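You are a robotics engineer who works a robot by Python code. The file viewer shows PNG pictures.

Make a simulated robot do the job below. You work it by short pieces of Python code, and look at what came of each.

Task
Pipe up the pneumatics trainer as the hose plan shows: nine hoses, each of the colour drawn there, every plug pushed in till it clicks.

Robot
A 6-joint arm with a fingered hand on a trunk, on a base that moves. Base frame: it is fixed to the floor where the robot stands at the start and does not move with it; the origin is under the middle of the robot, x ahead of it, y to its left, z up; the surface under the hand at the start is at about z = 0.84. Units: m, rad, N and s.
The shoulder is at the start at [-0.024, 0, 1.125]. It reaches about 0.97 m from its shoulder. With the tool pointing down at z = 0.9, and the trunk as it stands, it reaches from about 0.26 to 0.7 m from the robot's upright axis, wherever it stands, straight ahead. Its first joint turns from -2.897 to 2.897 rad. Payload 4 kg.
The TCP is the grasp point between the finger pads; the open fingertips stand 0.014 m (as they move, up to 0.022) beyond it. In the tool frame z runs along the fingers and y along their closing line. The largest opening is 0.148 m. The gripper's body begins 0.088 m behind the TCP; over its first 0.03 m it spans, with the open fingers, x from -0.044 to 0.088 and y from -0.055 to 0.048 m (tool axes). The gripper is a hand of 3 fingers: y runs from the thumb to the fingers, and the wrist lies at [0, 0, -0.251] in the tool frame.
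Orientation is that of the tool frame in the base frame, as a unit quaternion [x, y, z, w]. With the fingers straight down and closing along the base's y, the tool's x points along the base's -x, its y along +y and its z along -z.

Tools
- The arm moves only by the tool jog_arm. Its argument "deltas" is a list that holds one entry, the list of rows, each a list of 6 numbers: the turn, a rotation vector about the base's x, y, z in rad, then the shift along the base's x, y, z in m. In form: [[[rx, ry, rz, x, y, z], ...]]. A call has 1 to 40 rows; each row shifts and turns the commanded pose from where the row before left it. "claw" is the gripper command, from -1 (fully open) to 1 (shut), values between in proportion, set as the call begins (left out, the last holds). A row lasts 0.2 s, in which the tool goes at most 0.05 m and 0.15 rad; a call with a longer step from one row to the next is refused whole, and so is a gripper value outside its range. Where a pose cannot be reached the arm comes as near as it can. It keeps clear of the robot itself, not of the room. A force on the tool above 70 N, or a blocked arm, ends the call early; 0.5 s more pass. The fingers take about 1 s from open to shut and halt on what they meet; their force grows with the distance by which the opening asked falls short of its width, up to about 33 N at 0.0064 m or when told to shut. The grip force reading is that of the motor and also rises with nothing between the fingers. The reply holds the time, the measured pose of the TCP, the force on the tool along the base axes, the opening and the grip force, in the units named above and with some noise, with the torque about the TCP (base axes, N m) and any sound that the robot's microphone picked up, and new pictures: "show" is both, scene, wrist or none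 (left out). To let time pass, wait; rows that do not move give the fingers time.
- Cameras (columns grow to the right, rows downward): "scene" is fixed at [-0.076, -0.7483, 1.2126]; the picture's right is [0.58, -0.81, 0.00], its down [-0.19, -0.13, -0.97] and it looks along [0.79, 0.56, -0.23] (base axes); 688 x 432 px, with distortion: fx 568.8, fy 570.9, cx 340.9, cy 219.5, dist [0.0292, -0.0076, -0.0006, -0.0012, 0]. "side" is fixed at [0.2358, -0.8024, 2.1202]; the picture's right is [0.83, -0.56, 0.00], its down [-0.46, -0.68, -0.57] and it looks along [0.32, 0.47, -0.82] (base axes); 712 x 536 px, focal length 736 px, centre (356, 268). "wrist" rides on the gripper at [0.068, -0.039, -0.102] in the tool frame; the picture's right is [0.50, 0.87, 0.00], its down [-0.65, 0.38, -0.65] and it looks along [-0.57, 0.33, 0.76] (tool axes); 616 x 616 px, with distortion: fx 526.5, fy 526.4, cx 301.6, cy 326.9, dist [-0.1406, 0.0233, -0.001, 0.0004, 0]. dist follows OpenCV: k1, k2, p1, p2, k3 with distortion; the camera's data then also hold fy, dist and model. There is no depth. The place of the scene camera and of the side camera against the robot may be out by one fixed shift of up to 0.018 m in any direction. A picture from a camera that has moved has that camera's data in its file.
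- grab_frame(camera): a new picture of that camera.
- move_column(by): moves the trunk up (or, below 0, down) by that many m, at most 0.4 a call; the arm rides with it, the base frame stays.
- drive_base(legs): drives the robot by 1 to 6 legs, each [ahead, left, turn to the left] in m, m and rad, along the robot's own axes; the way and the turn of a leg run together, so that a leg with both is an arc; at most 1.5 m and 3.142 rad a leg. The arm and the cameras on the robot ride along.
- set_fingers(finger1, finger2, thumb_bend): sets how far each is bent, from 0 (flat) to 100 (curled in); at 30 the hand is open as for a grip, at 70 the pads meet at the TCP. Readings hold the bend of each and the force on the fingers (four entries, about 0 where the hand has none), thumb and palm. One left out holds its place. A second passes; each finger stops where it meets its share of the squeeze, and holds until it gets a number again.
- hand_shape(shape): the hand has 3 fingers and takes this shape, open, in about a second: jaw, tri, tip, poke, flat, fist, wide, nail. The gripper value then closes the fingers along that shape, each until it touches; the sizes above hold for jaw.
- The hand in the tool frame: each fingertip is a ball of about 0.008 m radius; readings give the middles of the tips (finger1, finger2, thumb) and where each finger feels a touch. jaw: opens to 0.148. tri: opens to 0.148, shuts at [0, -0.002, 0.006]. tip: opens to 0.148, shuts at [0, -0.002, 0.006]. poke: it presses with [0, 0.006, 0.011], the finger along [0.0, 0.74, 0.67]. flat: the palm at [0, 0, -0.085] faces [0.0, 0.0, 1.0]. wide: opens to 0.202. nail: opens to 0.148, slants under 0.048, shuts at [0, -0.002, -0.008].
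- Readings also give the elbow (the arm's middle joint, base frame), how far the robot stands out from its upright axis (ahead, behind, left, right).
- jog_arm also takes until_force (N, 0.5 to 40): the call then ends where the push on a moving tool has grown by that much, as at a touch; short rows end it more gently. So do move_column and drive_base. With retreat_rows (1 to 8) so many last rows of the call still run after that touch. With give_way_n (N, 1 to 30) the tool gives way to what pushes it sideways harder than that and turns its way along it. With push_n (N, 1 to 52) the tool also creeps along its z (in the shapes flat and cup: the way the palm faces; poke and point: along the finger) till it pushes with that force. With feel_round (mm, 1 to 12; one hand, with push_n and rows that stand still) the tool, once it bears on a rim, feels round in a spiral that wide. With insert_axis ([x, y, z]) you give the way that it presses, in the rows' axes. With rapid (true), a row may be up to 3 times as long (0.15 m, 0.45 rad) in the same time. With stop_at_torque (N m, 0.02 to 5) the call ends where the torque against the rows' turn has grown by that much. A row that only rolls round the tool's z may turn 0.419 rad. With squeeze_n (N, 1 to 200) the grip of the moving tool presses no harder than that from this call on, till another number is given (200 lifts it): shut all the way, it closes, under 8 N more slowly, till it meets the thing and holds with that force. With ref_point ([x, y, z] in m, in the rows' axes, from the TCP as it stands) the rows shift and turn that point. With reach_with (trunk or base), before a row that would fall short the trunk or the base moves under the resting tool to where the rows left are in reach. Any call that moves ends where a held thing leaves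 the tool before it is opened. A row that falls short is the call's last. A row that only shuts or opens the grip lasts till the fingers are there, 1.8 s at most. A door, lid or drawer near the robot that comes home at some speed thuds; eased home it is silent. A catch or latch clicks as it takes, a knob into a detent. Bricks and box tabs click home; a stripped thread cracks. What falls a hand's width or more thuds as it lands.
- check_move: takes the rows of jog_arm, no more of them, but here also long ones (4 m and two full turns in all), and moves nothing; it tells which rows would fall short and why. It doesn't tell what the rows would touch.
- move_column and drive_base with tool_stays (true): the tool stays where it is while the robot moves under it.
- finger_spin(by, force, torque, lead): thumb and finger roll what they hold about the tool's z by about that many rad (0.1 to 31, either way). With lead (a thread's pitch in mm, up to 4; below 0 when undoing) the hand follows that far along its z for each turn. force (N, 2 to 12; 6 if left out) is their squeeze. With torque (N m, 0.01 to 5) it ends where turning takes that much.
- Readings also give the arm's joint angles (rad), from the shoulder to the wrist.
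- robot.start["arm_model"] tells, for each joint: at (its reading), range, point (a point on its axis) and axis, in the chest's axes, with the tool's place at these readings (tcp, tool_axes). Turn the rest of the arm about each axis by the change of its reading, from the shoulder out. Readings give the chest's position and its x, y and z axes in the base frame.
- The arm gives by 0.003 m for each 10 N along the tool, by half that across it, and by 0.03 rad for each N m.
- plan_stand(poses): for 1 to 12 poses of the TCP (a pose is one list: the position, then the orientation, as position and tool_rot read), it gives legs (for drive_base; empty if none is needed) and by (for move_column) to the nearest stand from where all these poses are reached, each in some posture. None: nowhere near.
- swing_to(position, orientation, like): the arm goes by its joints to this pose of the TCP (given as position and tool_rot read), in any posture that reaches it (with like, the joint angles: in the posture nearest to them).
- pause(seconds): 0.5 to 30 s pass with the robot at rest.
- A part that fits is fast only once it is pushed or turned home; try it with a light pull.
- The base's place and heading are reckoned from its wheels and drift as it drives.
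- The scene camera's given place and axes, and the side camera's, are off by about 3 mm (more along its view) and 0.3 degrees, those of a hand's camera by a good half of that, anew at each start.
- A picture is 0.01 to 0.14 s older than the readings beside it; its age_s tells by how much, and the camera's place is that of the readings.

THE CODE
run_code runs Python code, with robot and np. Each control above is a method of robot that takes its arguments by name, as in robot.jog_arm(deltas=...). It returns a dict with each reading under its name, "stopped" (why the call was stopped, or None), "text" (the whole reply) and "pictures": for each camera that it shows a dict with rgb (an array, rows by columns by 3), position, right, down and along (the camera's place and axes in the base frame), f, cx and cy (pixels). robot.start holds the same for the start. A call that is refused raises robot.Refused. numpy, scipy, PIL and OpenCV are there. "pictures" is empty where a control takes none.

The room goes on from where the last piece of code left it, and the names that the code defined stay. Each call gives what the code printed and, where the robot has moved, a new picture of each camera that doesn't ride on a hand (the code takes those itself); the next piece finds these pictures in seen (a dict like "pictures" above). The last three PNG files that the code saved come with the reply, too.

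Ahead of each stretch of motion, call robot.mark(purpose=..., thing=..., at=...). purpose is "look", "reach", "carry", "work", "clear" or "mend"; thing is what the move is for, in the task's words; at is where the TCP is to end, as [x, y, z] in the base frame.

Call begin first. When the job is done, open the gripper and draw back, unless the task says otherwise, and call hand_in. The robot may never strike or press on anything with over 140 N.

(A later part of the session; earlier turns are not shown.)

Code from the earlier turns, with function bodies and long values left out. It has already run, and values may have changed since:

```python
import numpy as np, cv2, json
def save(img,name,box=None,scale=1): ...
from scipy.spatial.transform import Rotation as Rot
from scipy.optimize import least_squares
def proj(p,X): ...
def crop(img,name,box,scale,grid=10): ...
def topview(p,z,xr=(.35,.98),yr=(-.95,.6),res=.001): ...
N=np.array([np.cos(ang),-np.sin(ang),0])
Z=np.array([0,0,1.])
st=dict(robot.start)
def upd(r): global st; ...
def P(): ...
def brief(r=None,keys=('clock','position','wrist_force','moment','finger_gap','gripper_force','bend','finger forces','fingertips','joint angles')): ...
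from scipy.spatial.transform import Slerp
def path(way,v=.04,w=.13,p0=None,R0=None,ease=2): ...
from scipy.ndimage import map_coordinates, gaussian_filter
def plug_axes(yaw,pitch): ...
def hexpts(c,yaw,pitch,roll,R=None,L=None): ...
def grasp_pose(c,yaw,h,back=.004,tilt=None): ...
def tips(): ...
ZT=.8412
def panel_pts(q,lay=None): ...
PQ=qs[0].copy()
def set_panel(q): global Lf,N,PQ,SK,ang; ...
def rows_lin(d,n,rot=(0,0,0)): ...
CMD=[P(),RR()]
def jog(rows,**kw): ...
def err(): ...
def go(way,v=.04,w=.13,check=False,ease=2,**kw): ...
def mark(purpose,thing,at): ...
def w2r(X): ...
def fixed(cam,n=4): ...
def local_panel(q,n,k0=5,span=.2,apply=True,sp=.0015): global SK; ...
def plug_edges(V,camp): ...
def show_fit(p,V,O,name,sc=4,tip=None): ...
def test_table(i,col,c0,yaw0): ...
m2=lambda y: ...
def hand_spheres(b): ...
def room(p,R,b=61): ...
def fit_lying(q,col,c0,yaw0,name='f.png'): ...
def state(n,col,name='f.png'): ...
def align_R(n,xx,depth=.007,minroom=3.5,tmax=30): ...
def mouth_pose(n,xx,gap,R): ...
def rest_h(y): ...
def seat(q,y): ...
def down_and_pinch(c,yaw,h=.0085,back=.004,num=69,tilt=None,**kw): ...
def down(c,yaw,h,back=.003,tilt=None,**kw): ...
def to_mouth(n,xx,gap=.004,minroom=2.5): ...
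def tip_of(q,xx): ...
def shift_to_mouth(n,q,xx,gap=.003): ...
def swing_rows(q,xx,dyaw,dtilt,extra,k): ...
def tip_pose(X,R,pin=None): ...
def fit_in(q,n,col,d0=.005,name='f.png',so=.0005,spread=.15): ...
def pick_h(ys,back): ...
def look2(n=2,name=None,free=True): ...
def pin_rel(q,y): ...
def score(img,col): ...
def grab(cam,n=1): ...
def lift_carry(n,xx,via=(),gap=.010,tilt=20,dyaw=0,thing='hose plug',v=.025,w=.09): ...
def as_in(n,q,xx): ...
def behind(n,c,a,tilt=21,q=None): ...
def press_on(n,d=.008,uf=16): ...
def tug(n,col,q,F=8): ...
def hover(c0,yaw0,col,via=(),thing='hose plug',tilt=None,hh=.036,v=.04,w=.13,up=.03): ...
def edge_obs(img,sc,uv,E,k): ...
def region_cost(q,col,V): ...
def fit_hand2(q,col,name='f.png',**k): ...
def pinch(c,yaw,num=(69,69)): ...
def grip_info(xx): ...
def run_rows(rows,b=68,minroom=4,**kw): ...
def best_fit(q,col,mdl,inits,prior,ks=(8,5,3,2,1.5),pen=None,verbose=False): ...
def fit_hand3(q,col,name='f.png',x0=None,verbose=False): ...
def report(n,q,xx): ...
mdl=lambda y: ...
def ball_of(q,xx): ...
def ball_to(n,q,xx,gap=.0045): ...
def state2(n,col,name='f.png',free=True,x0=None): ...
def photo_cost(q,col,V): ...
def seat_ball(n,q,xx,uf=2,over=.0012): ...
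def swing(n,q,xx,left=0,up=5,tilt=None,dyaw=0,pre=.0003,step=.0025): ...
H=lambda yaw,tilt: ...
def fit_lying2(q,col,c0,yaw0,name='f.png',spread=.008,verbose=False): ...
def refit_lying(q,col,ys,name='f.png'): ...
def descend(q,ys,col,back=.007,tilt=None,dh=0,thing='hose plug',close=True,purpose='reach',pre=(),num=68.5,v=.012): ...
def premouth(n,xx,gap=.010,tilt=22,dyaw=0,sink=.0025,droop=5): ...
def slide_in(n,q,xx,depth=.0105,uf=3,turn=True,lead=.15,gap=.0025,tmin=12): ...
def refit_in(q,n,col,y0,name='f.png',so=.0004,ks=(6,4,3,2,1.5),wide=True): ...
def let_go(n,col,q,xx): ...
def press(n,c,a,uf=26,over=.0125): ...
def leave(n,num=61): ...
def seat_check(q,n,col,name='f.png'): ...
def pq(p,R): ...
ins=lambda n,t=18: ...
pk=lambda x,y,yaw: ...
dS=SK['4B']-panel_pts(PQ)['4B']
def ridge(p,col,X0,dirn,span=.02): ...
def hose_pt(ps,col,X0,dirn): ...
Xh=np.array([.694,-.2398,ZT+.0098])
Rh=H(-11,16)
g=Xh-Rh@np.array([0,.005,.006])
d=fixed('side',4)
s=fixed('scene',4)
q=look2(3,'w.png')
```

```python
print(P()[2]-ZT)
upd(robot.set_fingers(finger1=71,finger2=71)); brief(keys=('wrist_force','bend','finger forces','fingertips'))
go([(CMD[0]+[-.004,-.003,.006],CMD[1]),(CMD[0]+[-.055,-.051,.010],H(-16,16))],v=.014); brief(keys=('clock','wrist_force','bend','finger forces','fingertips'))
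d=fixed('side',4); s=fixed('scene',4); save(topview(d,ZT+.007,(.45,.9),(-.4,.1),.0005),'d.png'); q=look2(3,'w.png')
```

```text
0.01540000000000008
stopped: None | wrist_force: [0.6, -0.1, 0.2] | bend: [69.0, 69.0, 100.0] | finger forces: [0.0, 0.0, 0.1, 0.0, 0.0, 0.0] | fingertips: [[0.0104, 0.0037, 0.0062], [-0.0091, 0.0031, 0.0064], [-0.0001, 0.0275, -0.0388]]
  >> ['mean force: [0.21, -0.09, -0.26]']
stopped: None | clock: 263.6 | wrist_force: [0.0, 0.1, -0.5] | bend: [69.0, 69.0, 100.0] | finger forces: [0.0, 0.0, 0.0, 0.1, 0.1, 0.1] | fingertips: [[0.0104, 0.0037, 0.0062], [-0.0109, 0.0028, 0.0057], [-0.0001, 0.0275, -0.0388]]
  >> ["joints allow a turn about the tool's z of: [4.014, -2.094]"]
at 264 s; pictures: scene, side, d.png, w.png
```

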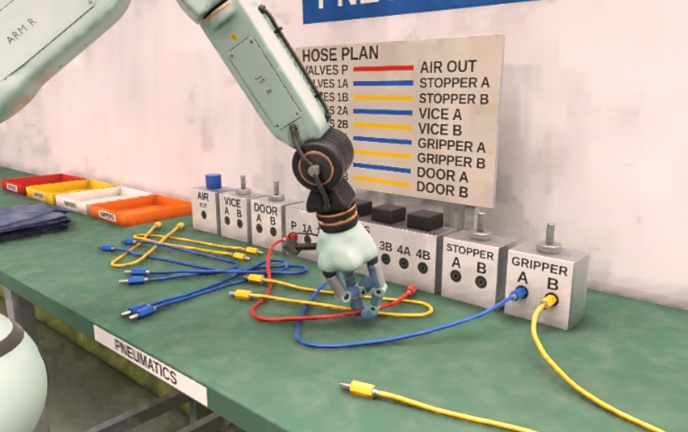

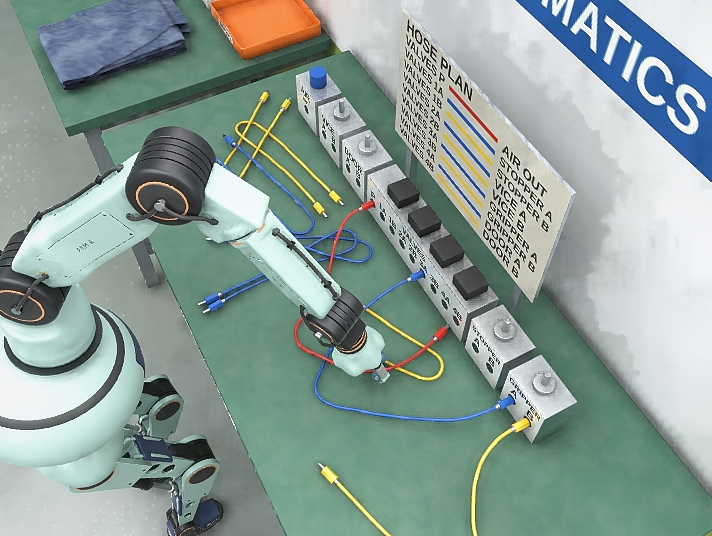

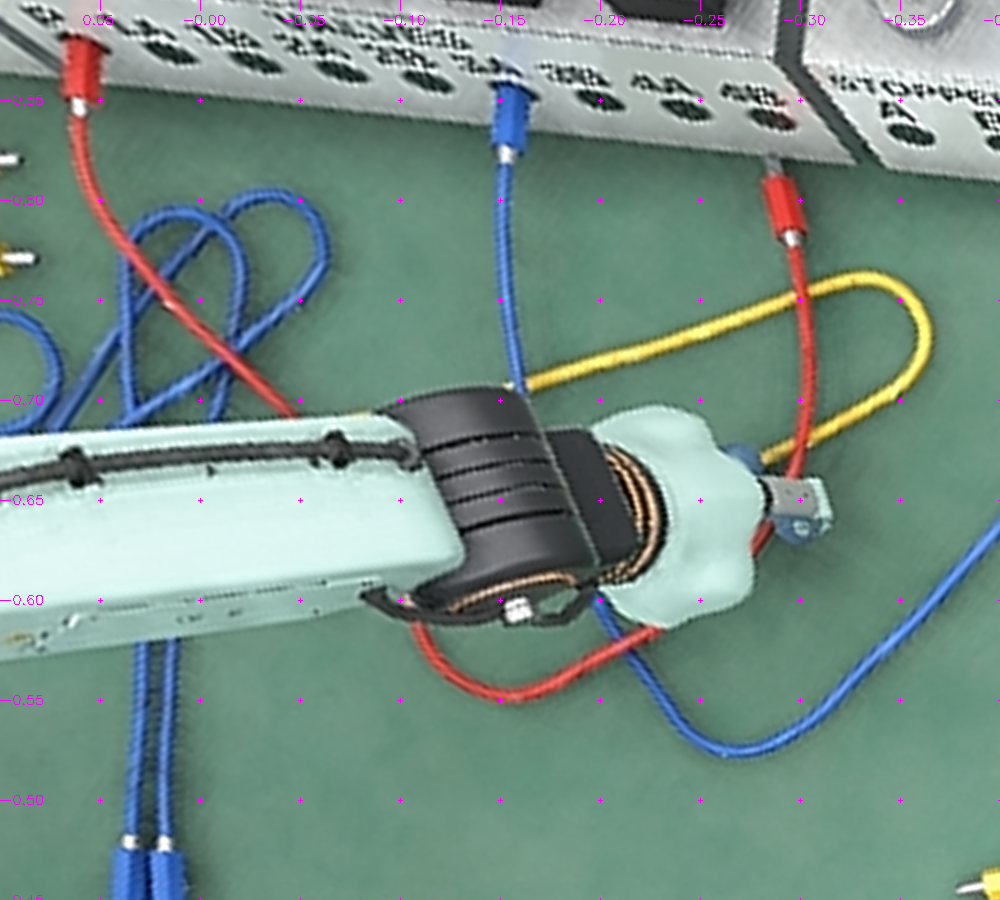

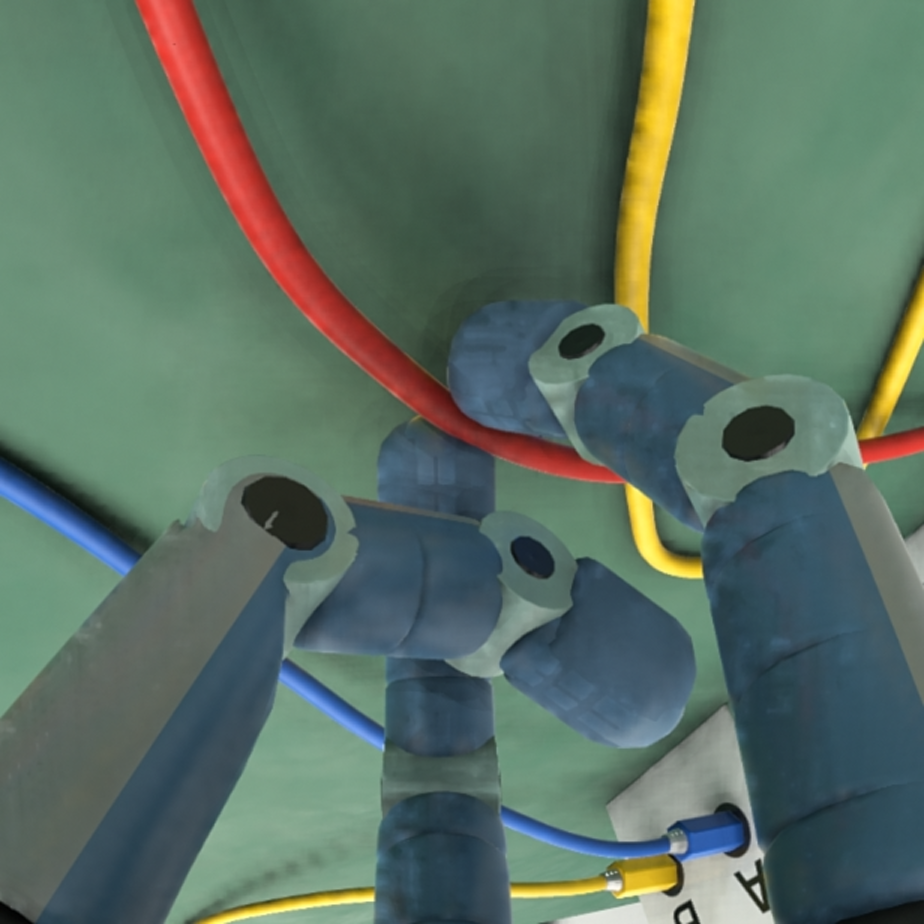

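```python
mark('clear','red hose',CMD[0]+[-.008,0,-.012])
go([(CMD[0]+[-.008,0,-.012],CMD[1])],v=.01); upd(robot.set_fingers(finger1=62,finger2=62))
d=fixed('side',4); save(topview(d,ZT+.007,(.45,.9),(-.4,.1),.0005),'d.png')
```

```text
at 266 s; pictures: scene, side, d.png
```

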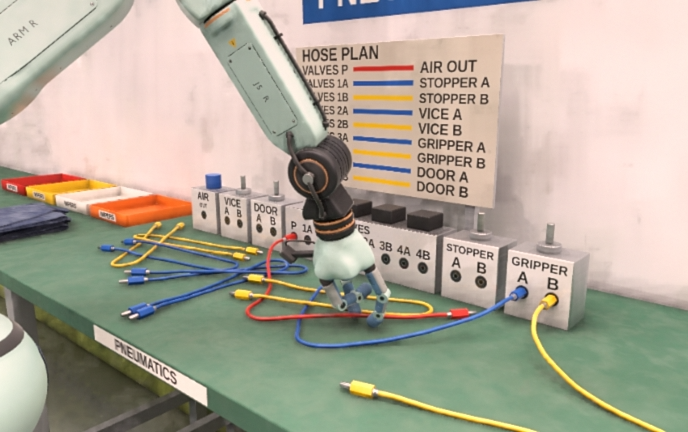

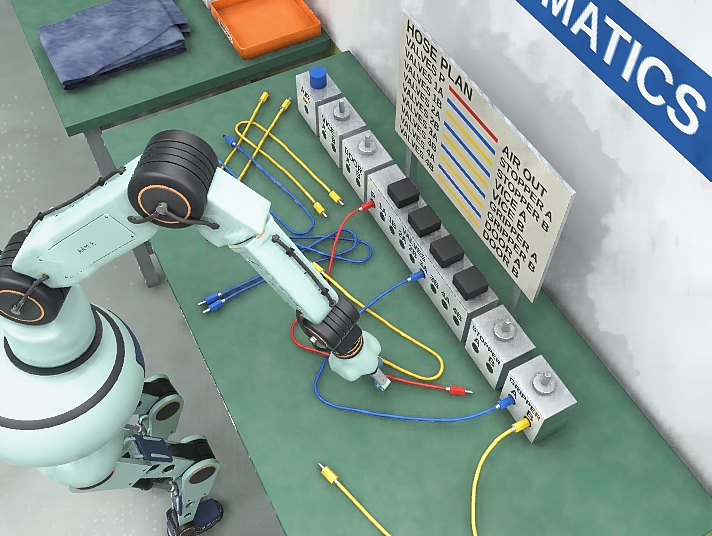

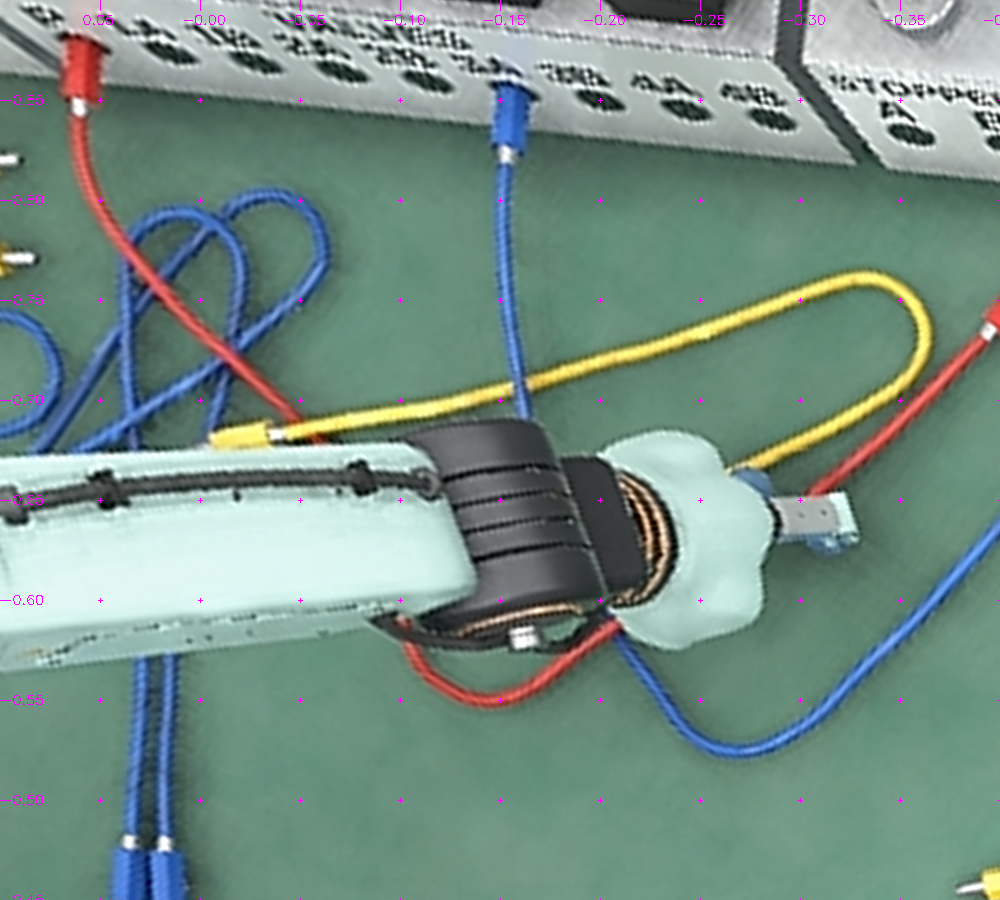

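```python
def hover(c0,yaw0,col,via=(),thing='hose plug',tilt=None,hh=.036,v=.04,w=.13,up=(-.014,.03),back=.010,purpose='reach'):
    g,Rg=grasp_pose(c0,yaw0,c0[2]+hh-.008,back=back,tilt=tilt)
    sl=Slerp([0,1],Rot.from_matrix([CMD[1],Rg]))
    way=[(CMD[0]+N*up[0]+Z*up[1],CMD[1])] if up else []
    for p_,s_ in via: way.append((np.array(p_,float),sl(s_).as_matrix() if np.isscalar(s_) else s_))
    way.append((g,Rg)); mark(purpose,thing,g)
    run_rows(path(way,v,w,p0=CMD[0],R0=CMD[1]),b=st['bend'][0])
    q=look2(3,'w.png'); y=fit_lying2(q,col,c0,yaw0); return q,y
save(topview(d,ZT+.007,(.65,.85),(-.5,-.3),.0003),'d.png')
q,y=hover(np.array([.746,-.405,ZT+.007]),np.radians(-47),'R',thing='red hose plug',tilt=np.radians(12),back=.024,up=(0,.025),hh=.036)
ys=seat(q,y)
```

```text
8 rows, least room 37.9 every row is in reach
stopped: None | clock: 267.7 | wrist_force: [-0.1, 0.1, 0.2] | bend: [62.0, 62.0, 100.0] | finger forces: [0.1, 0.1, 0.1, 0.0, 0.0, 0.0] | fingertips: [[0.0191, 0.012, 0.0062], [-0.0204, 0.0111, 0.0055], [0.0, 0.0288, -0.0386]] | joint angles: [0.679, 0.885, 0.0, 1.216, 0.079, 0.733, 0.108]
  >> ["joints allow a turn about the tool's z of: [2.793, -3.142]"]
plug [ 0.7466 -0.4086  0.8448] height 3.6 yaw,pitch,roll [-52.    1.9  -4.6] fit 0.08 62 cost 582
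   seated [ 0.7462 -0.4049  0.8489] axis height 7.7
at 268 s; pictures: scene, side, d.png, w.png, f.png
```

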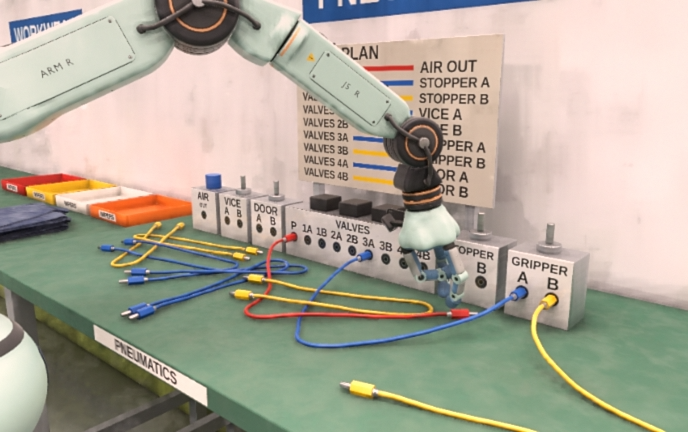

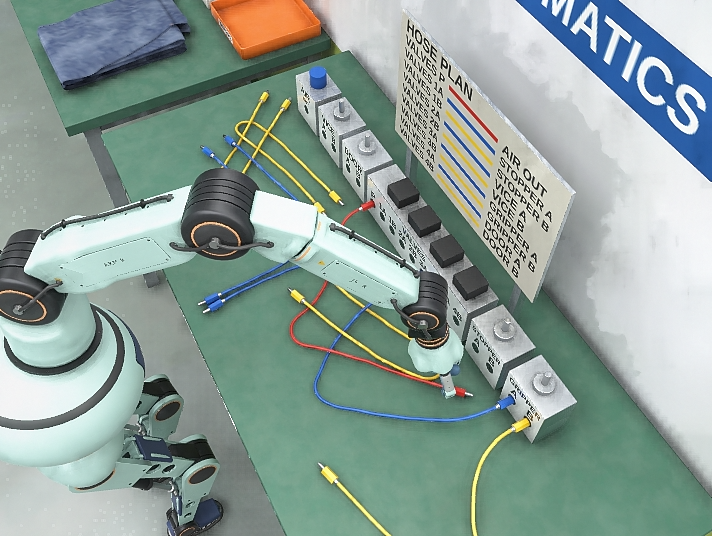

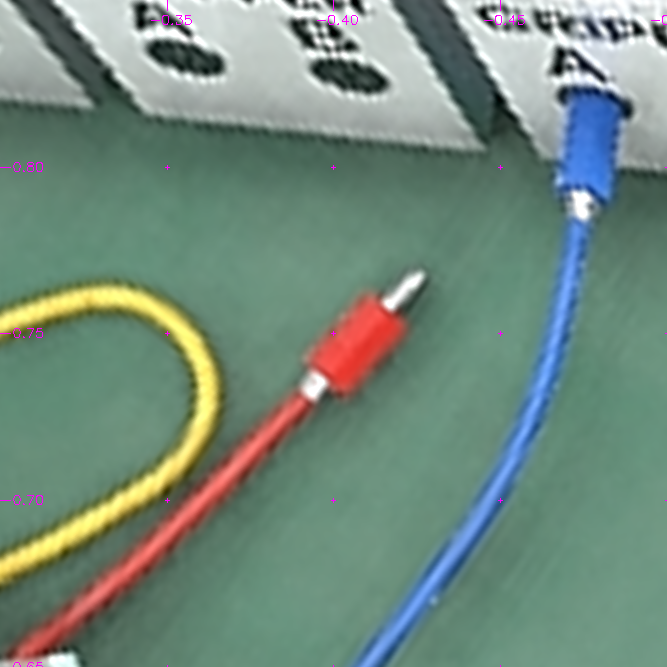

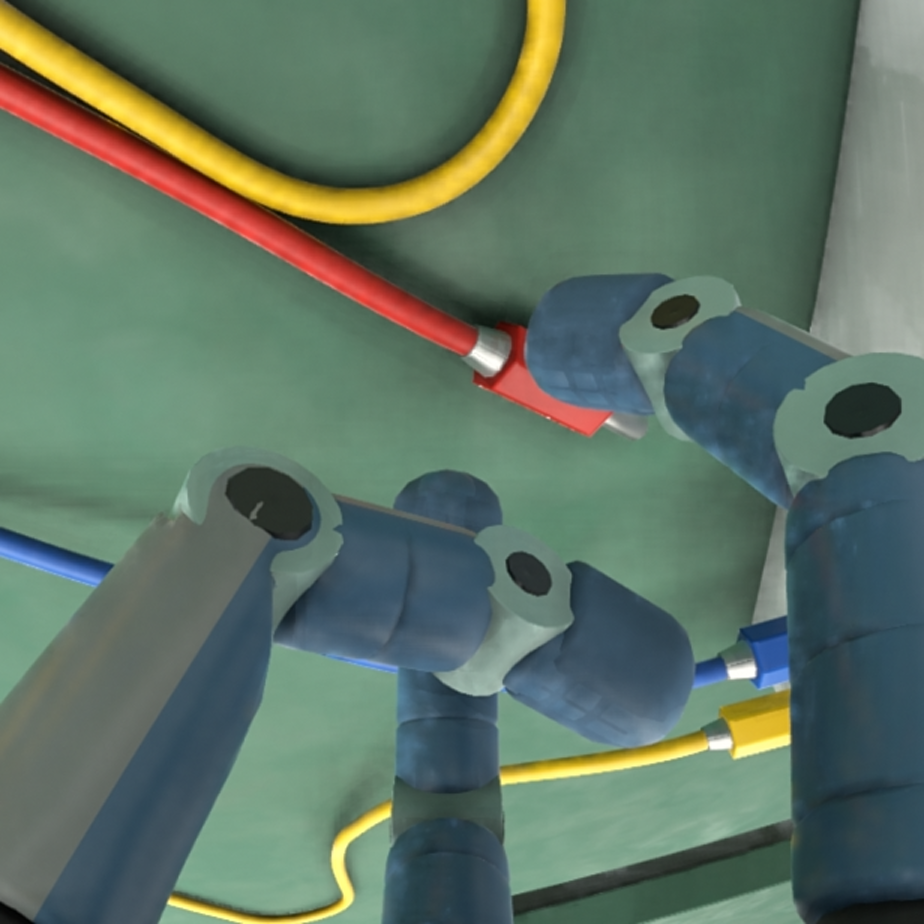

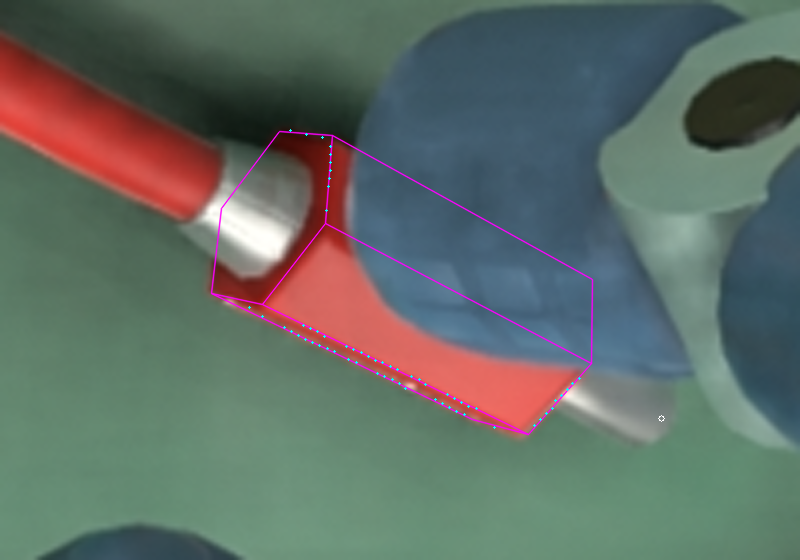

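```python
ys[2]=ZT+.007; ys[3]=np.radians(-50); ys[4]=0
upd(robot.set_fingers(finger1=65,finger2=65))
PINH=np.array([0,.0055,.006])
def collar_pose(ys,h,tilt=10,back=.0228):
    R=H(np.degrees(ys[3]),tilt); a=plug_axes(ys[3],0)[0]; return np.r_[ys[:2],ZT+h]-a*back-R@PINH,R
g,Rg=collar_pose(ys,.0088); mark('reach','red hose plug',g)
go([(g+Z*.006,Rg)],v=.012)
r=jog(rows_lin(-Z*.0065,4),until_force=2.5); brief(keys=('wrist_force','finger forces','fingertips')); print((tips()[:2,2]-ZT)*1e3,(CMD[0]+CMD[1]@PINH)[2]-ZT)
q=look2(3,'w.png',free=False); y2=refit_lying(q,'R',ys); a_,b_,_=plug_axes(y2[3],0); print(((q['B']+q['Rt']@PINH-[y2[0],y2[1],ZT])@np.array([a_,b_,Z]).T*1e3).round(1))
```

```text
stopped: None | wrist_force: [-0.3, 0.4, -1.0] | finger forces: [0.0, 0.2, 0.0, 0.0, 0.0, 0.0] | fingertips: [[0.0153, 0.0093, 0.0055], [-0.0148, 0.0097, 0.006], [0.0, 0.0288, -0.0386]]
  >> ["joints allow a turn about the tool's z of: [2.793, -3.142]"]
[9.2696 8.9338] 0.008300000000000085
   refit [ 746.2 -405.5  848.2] free z off -0.8 [-53.1   0.3   2.6] fit 0.05 101
[-22.9   0.    8.6]
at 271 s; pictures: scene, side, w.png, f.png
```

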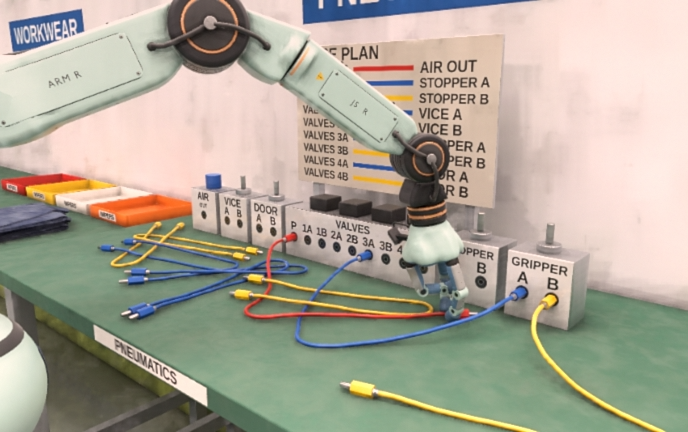

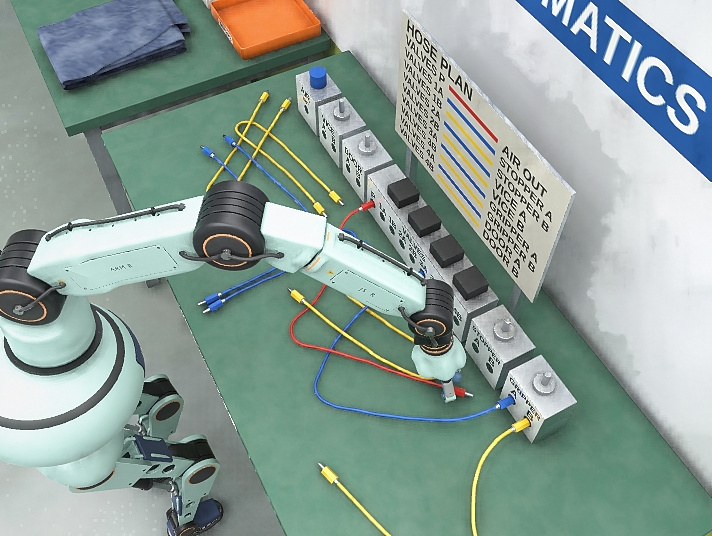

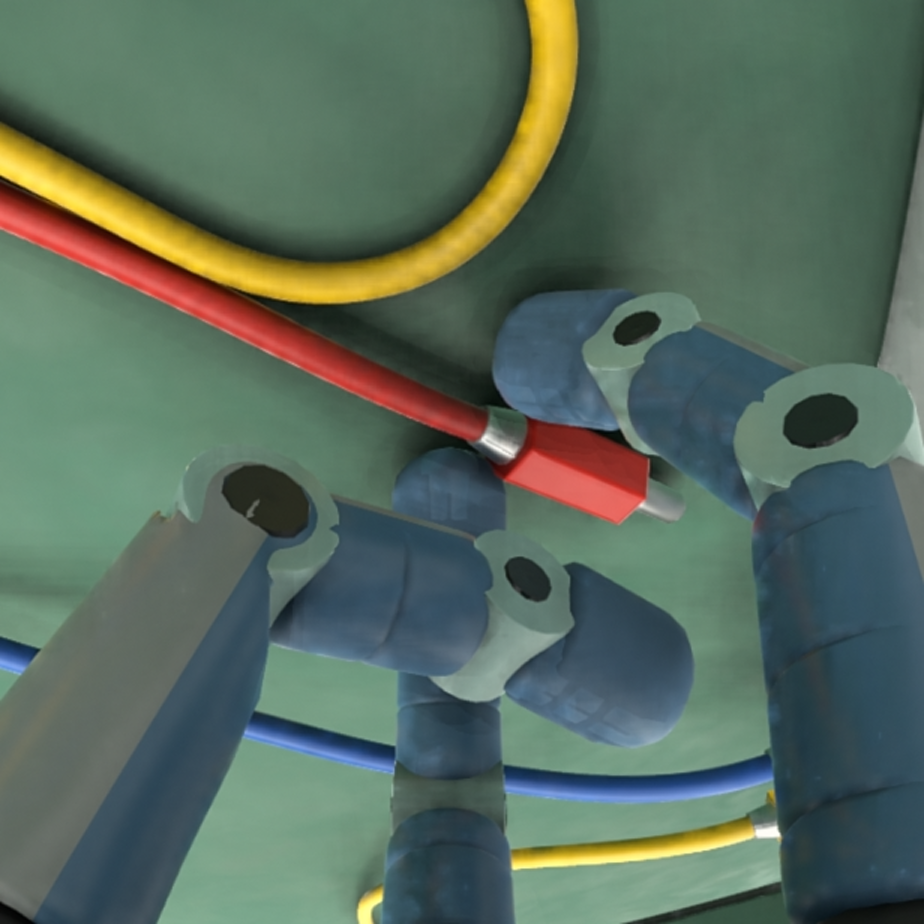

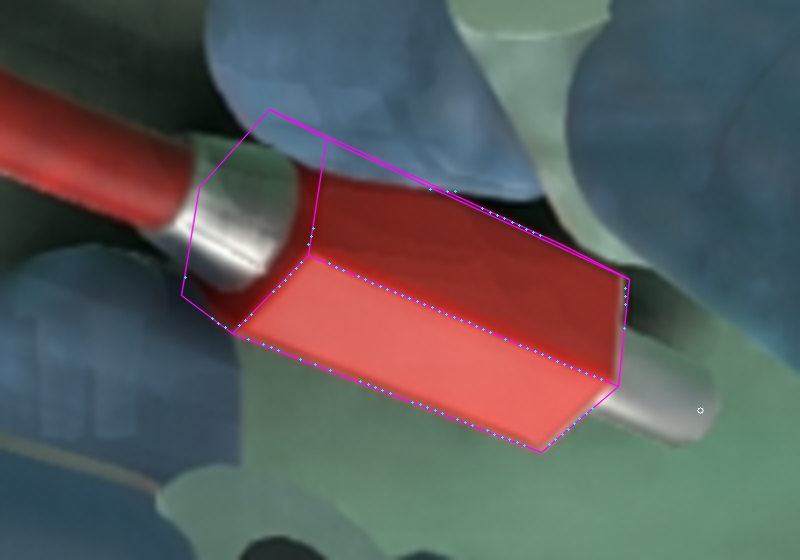

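```python
r=jog(rows_lin(-Z*.0012,1)); brief(keys=('wrist_force','finger forces')); print((tips()[:2,2]-ZT)*1e3)
upd(robot.set_fingers(finger1=71,finger2=71)); brief(keys=('clock','wrist_force','bend','finger forces','fingertips'))
def fit_collar(q,col,name='f.png',x0=None,verbose=False):
    """plug held by the hose just behind its body; tool-frame centre, yaw, pitch, roll"""
    Rt,T=q['Rt'],q['T']; ft=np.array(q['st']['fingertips']); mid=(ft[0]+ft[1])/2
    mdl=lambda y: T+hexpts(y[:3],np.pi/2+y[3],y[4],y[5])@Rt.T; cand=[]; rng=np.random.default_rng(0)
    for i in range(600):
        pi_=rng.normal(.15,.22); ya=rng.normal(0,.2); al=rng.uniform(.019,.028); be=rng.uniform(-.004,.006); ax=plug_axes(np.pi/2+ya,pi_)
        y0=np.r_[mid+al*ax[0]+be*ax[2],ya,pi_,rng.normal(0,.15)]
        c_,n_=photo_cost(q,col,mdl(y0)); cand.append((c_-n_*2,y0))
    cand.sort(key=lambda t:t[0]); inits=[t[1] for t in cand[:12]]+([] if x0 is None else [np.array(x0)])
    pr=lambda y: -(y[:3]-mid)@plug_axes(np.pi/2+y[3],y[4])[1]
    b=best_fit(q,col,mdl,inits,lambda y:np.tile(pr(y)/.0012*.4/3,9),pen=lambda y:1.5*(pr(y)/.001)**2,verbose=verbose)
    if b is None: print('no plug in hand'); save(q['rgb'],name); return None
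    y,O,md,sd=b[1]; y[5]=(y[5]+np.pi/6)%(np.pi/3)-np.pi/6; ax=plug_axes(np.pi/2+y[3],y[4]); d=y[:3]-mid
    print('at collar: centre',(y[:3]*1e3).round(1),'along,side,below',(np.array([d@ax[0],pr(y),d@ax[2]])*1e3).round(1),'yaw,pitch,roll',np.degrees(y[3:]).round(1),'fit',round(md,2),len(O),'sd',(sd*[1e3,1e3,1e3,57,57,57]).round(1))
    show_fit(q,mdl(y),O,name); return y
q=look2(3,'w.png',free=False); xx=fit_collar(q,'R')
```

```text
stopped: None | wrist_force: [-0.7, 0.3, 2.8] | finger forces: [1.2, 0.1, 0.0, 0.0, 0.0, 0.0]
  >> ['touch: [[0.0155, 0.0042, 0.0147], -, -]', "joints allow a turn about the tool's z of: [2.793, -3.142]"]
[8.9949 8.7239]
stopped: None | clock: 272.3 | wrist_force: [1.0, 1.3, 3.5] | bend: [68.0, 70.0, 100.0] | finger forces: [4.3, 0.2, 0.0, 0.0, 0.0, 0.1] | fingertips: [[0.0088, 0.0026, 0.0058], [-0.0081, 0.0019, 0.0059], [0.0001, 0.0285, -0.0384]]
  >> ['mean force: [0.41, -0.92, 3.91]', 'touch: [[0.0105, 0.0006, 0.0152], -, -]']
at collar: centre [-1.6 24.3 12.1] along,side,below [22.9 -0.2  2.3] yaw,pitch,roll [ 4.4 10.1  1.4] fit 0.05 54 sd [0.9 0.8 1.3 0.5 0.7 1.1]
at 272 s; pictures: scene, side, w.png, f.png
```

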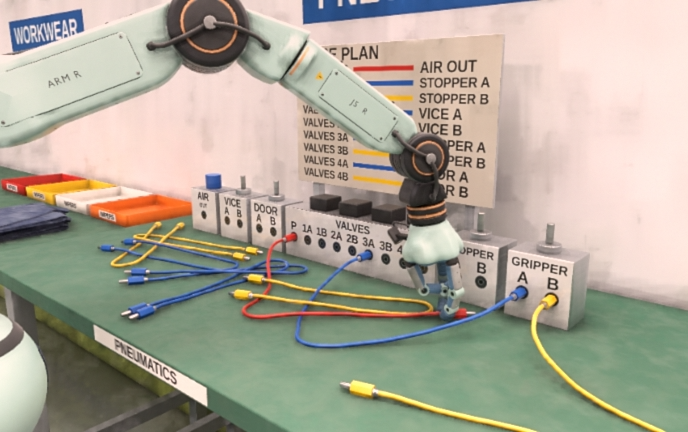

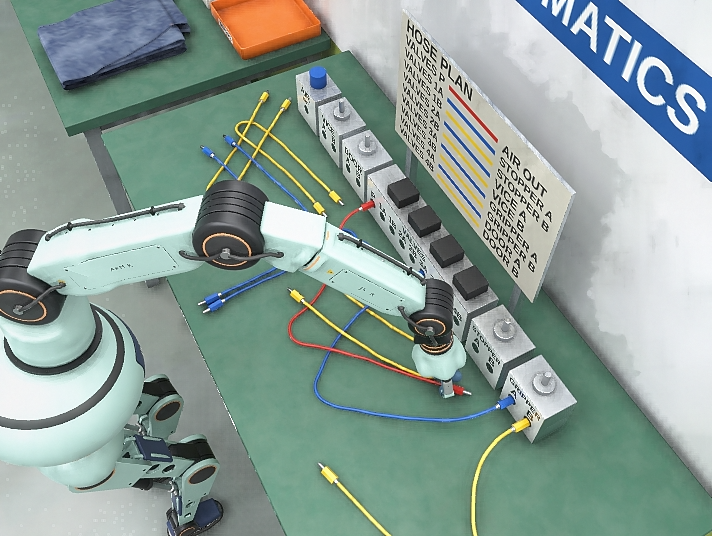

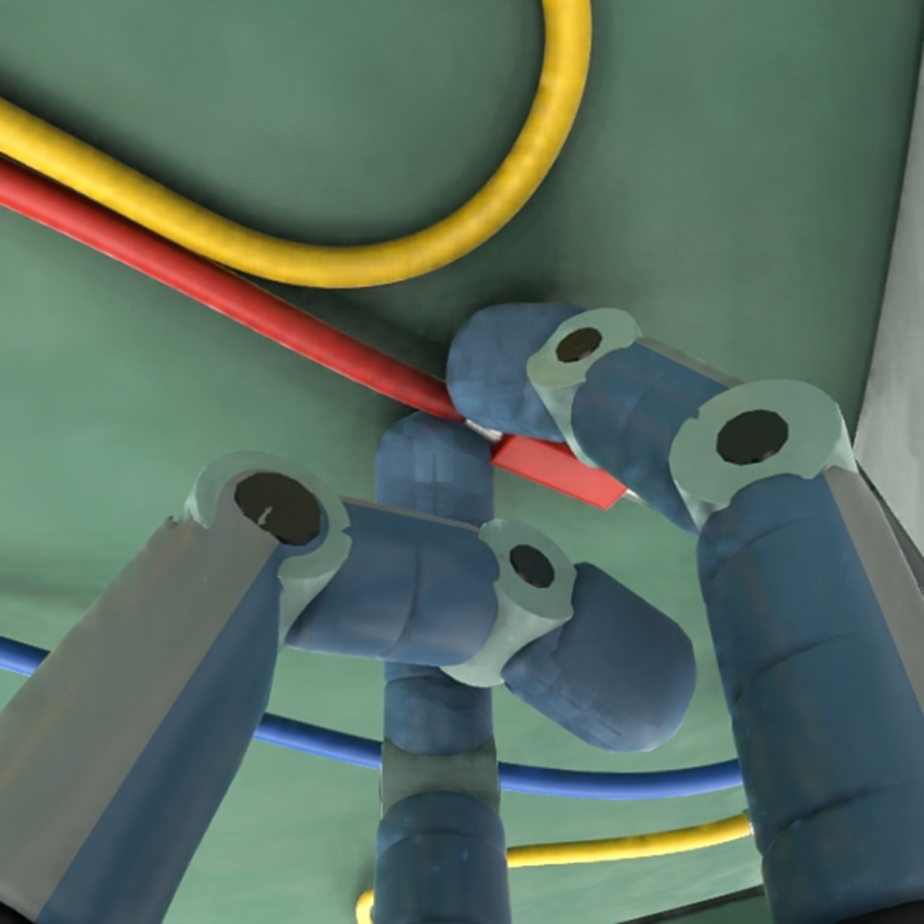

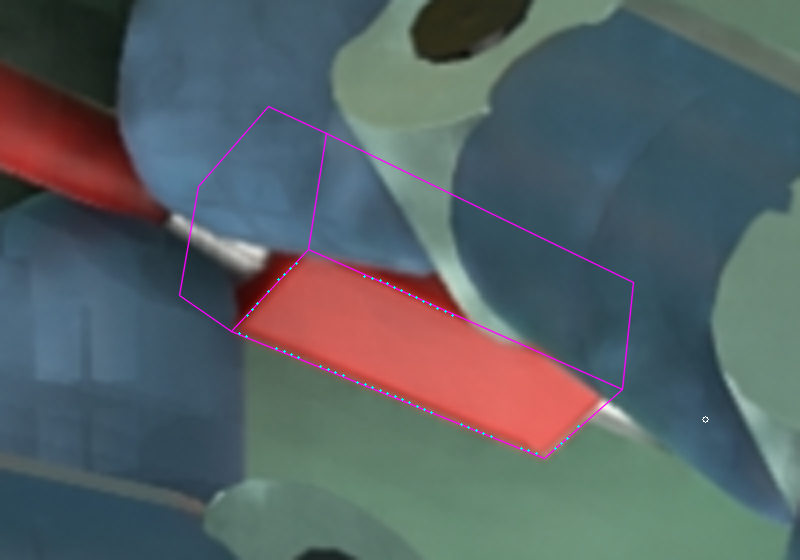

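```python
mark('carry','red hose plug',CMD[0]+Z*.035)
z0=CMD[0][2]
r=jog([[0,0,0,0,0,z] for z in (.002,.003,.006,.008,.008,.008)]); brief(keys=('clock','wrist_force','bend','finger forces','fingertips'))
if r['stopped']:
    r=jog(rows_lin(Z*(z0+.035-CMD[0][2]),4)); brief(keys=('clock','wrist_force','bend','finger forces','fingertips'))
q=look2(3,'w.png'); xx=fit_collar(q,'R',x0=xx)
```

```text
stopped: None | clock: 274.2 | wrist_force: [-1.3, 0.7, 0.4] | bend: [69.0, 69.0, 100.0] | finger forces: [0.1, 0.2, 0.0, 0.1, 0.0, 0.0] | fingertips: [[0.0081, 0.0028, 0.0082], [-0.0097, 0.0029, 0.0057], [0.0001, 0.0285, -0.0384]]
  >> ["joints allow a turn about the tool's z of: [2.793, -3.142]"]
at collar: centre [-2.7 23.8 13.2] along,side,below [21.8 -0.2  2.6] yaw,pitch,roll [4.5 9.7 1.1] fit 0.03 43 sd [1.  0.8 1.4 0.6 0.8 1.9]
at 274 s; pictures: scene, side, w.png, f.png
```

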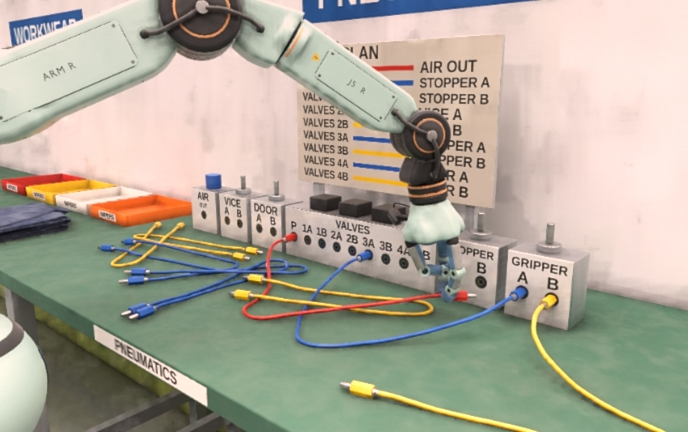

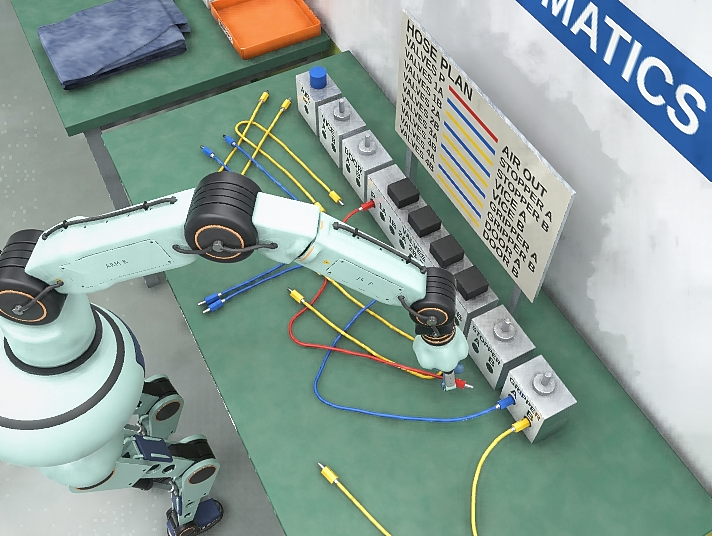

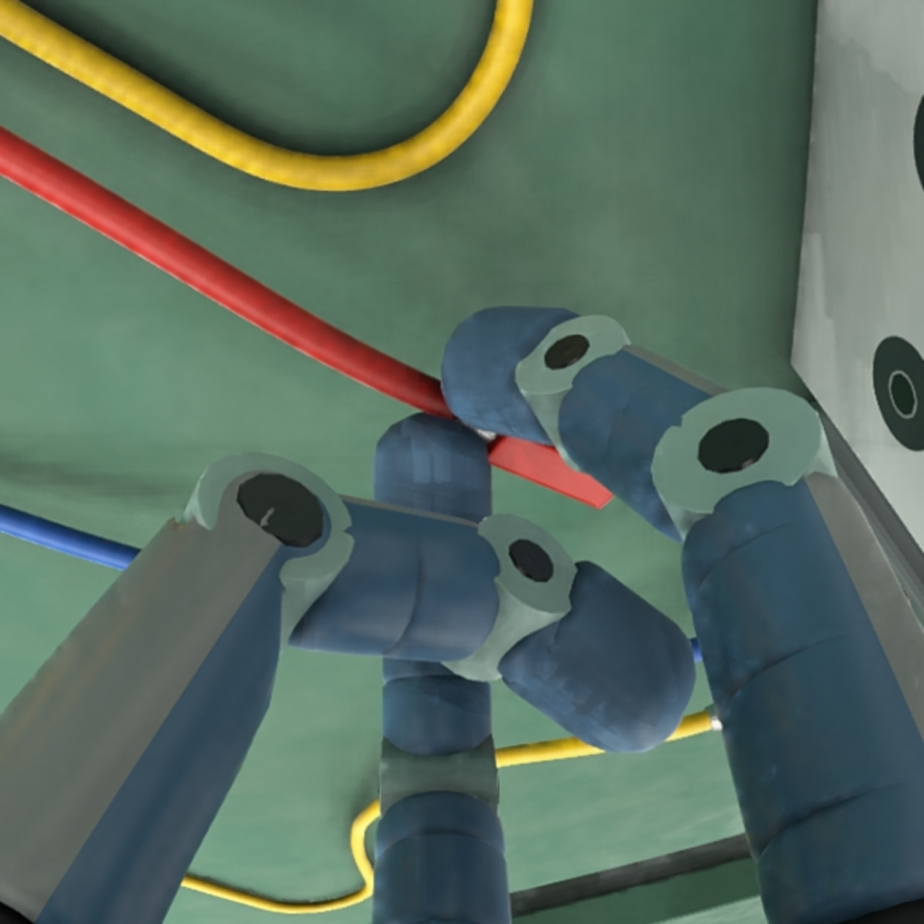

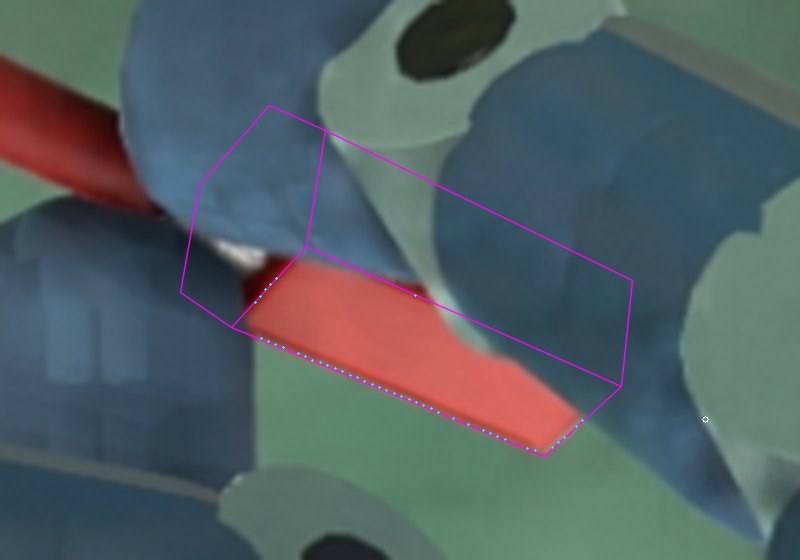

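```python
Rp=H(-88,10); pp=np.array([.575,-.452,ZT+.0105])-Rp@PINH
way=[(np.array([.655,-.432,CMD[0][2]-.004]),H(-70,10)),(pp+Z*.018,Rp),(pp,Rp)]
mark('carry','red hose plug',pp)
r=run_rows(path(way,.025,.1,p0=CMD[0],R0=CMD[1]))
q=look2(3); xx=fit_collar(q,'R',x0=xx)
mark('clear','red hose plug',pp); upd(robot.set_fingers(finger1=64,finger2=64))
d=fixed('side',4); save(topview(d,ZT+.007,(.40,.9),(-.6,.1),.0006),'d.png')
```

```text
11 rows, least room 43.8 every row is in reach
stopped: None | clock: 276.9 | wrist_force: [8.3, -0.8, 25.4] | bend: [73.0, 69.0, 100.0] | finger forces: [0.1, 0.0, 0.1, 0.1, 0.1, 0.0] | fingertips: [[0.0002, -0.0048, 0.0056], [-0.0084, 0.0042, 0.006], [-0.0003, 0.0275, -0.0384]] | joint angles: [0.874, 0.82, 0.0, 1.431, -0.007, 0.653, 0.682]
  >> ["joints allow a turn about the tool's z of: [2.269, -3.665]"]
no plug in hand
at 279 s; pictures: scene, side, f.png, d.png
```

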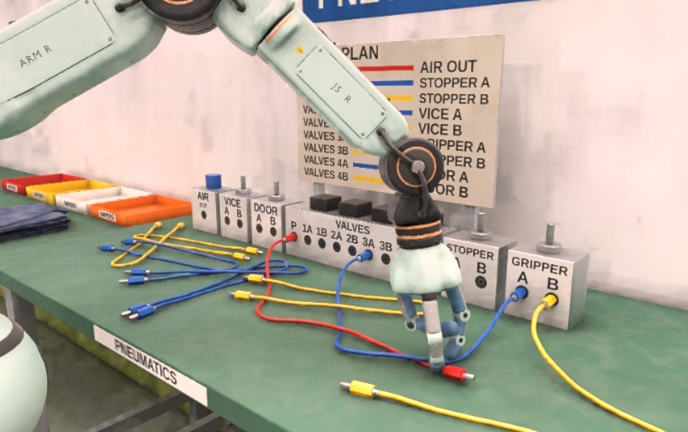

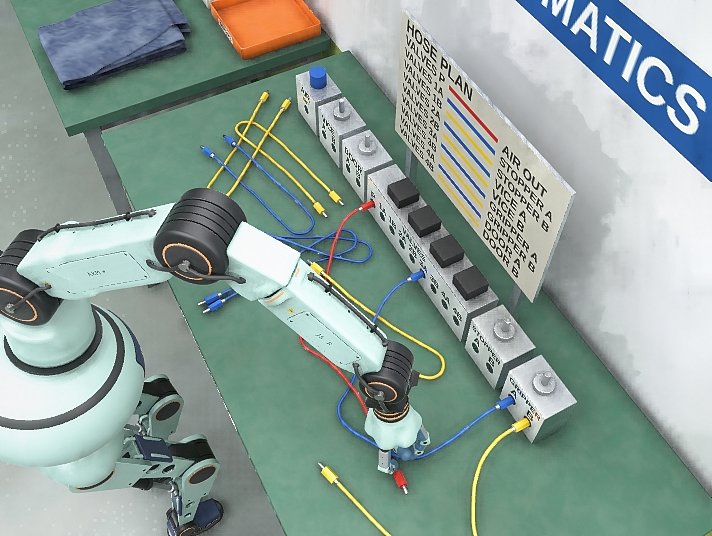

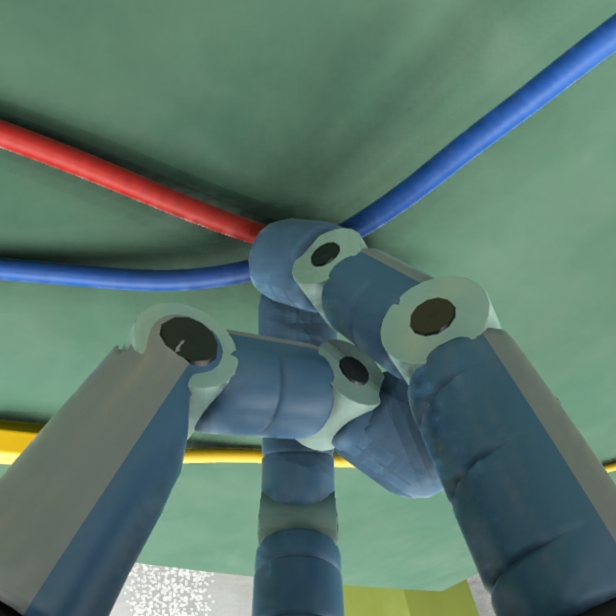

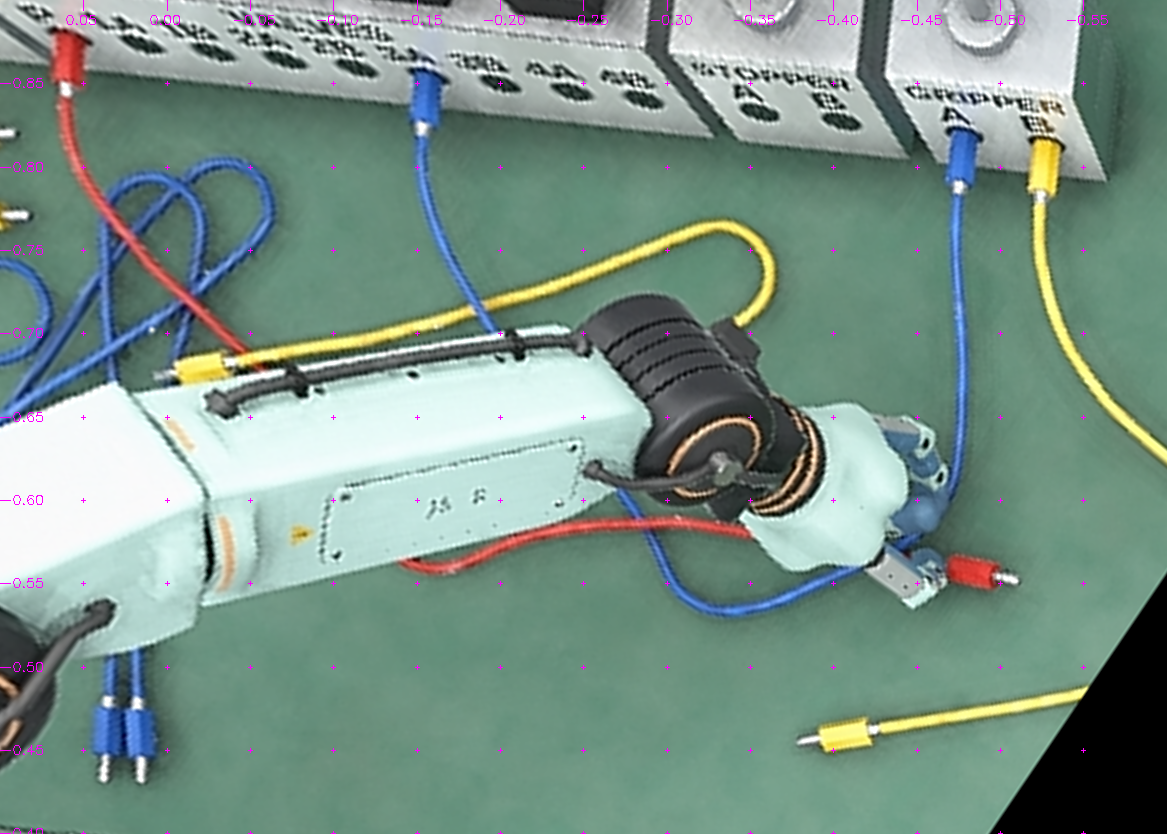

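```python
brief(keys=('wrist_force','bend','fingertips'))
mark('clear','red hose plug',CMD[0]+Z*.05)
r=jog([[0,0,0,0,0,z] for z in (.006,.012,.016,.016)]); brief(keys=('wrist_force','bend','fingertips'))
q=look2(3,'w.png'); d=fixed('side',4); s=fixed('scene',4); save(topview(d,ZT+.007,(.40,.9),(-.6,.1),.0006),'d.png'); crop(s['rgb'],'s.png',(210,230,590,420),3,0)
```

```text
stopped: None | wrist_force: [1.2, -1.1, 2.7] | bend: [66.0, 64.0, 100.0] | fingertips: [[0.0152, 0.0088, 0.0039], [-0.0154, 0.0098, 0.0061], [0.0009, 0.0282, -0.0386]]
  >> ['mean force: [3.56, 2.18, 15.44]']
stopped: None | wrist_force: [0.2, -0.2, 0.5] | bend: [64.0, 64.0, 100.0] | fingertips: [[0.0159, 0.0102, 0.0062], [-0.0159, 0.0092, 0.0059], [-0.0004, 0.0285, -0.0381]]
  >> ["joints allow a turn about the tool's z of: [2.269, -3.665]"]
at 280 s; pictures: scene, side, w.png, d.png, s.png
```

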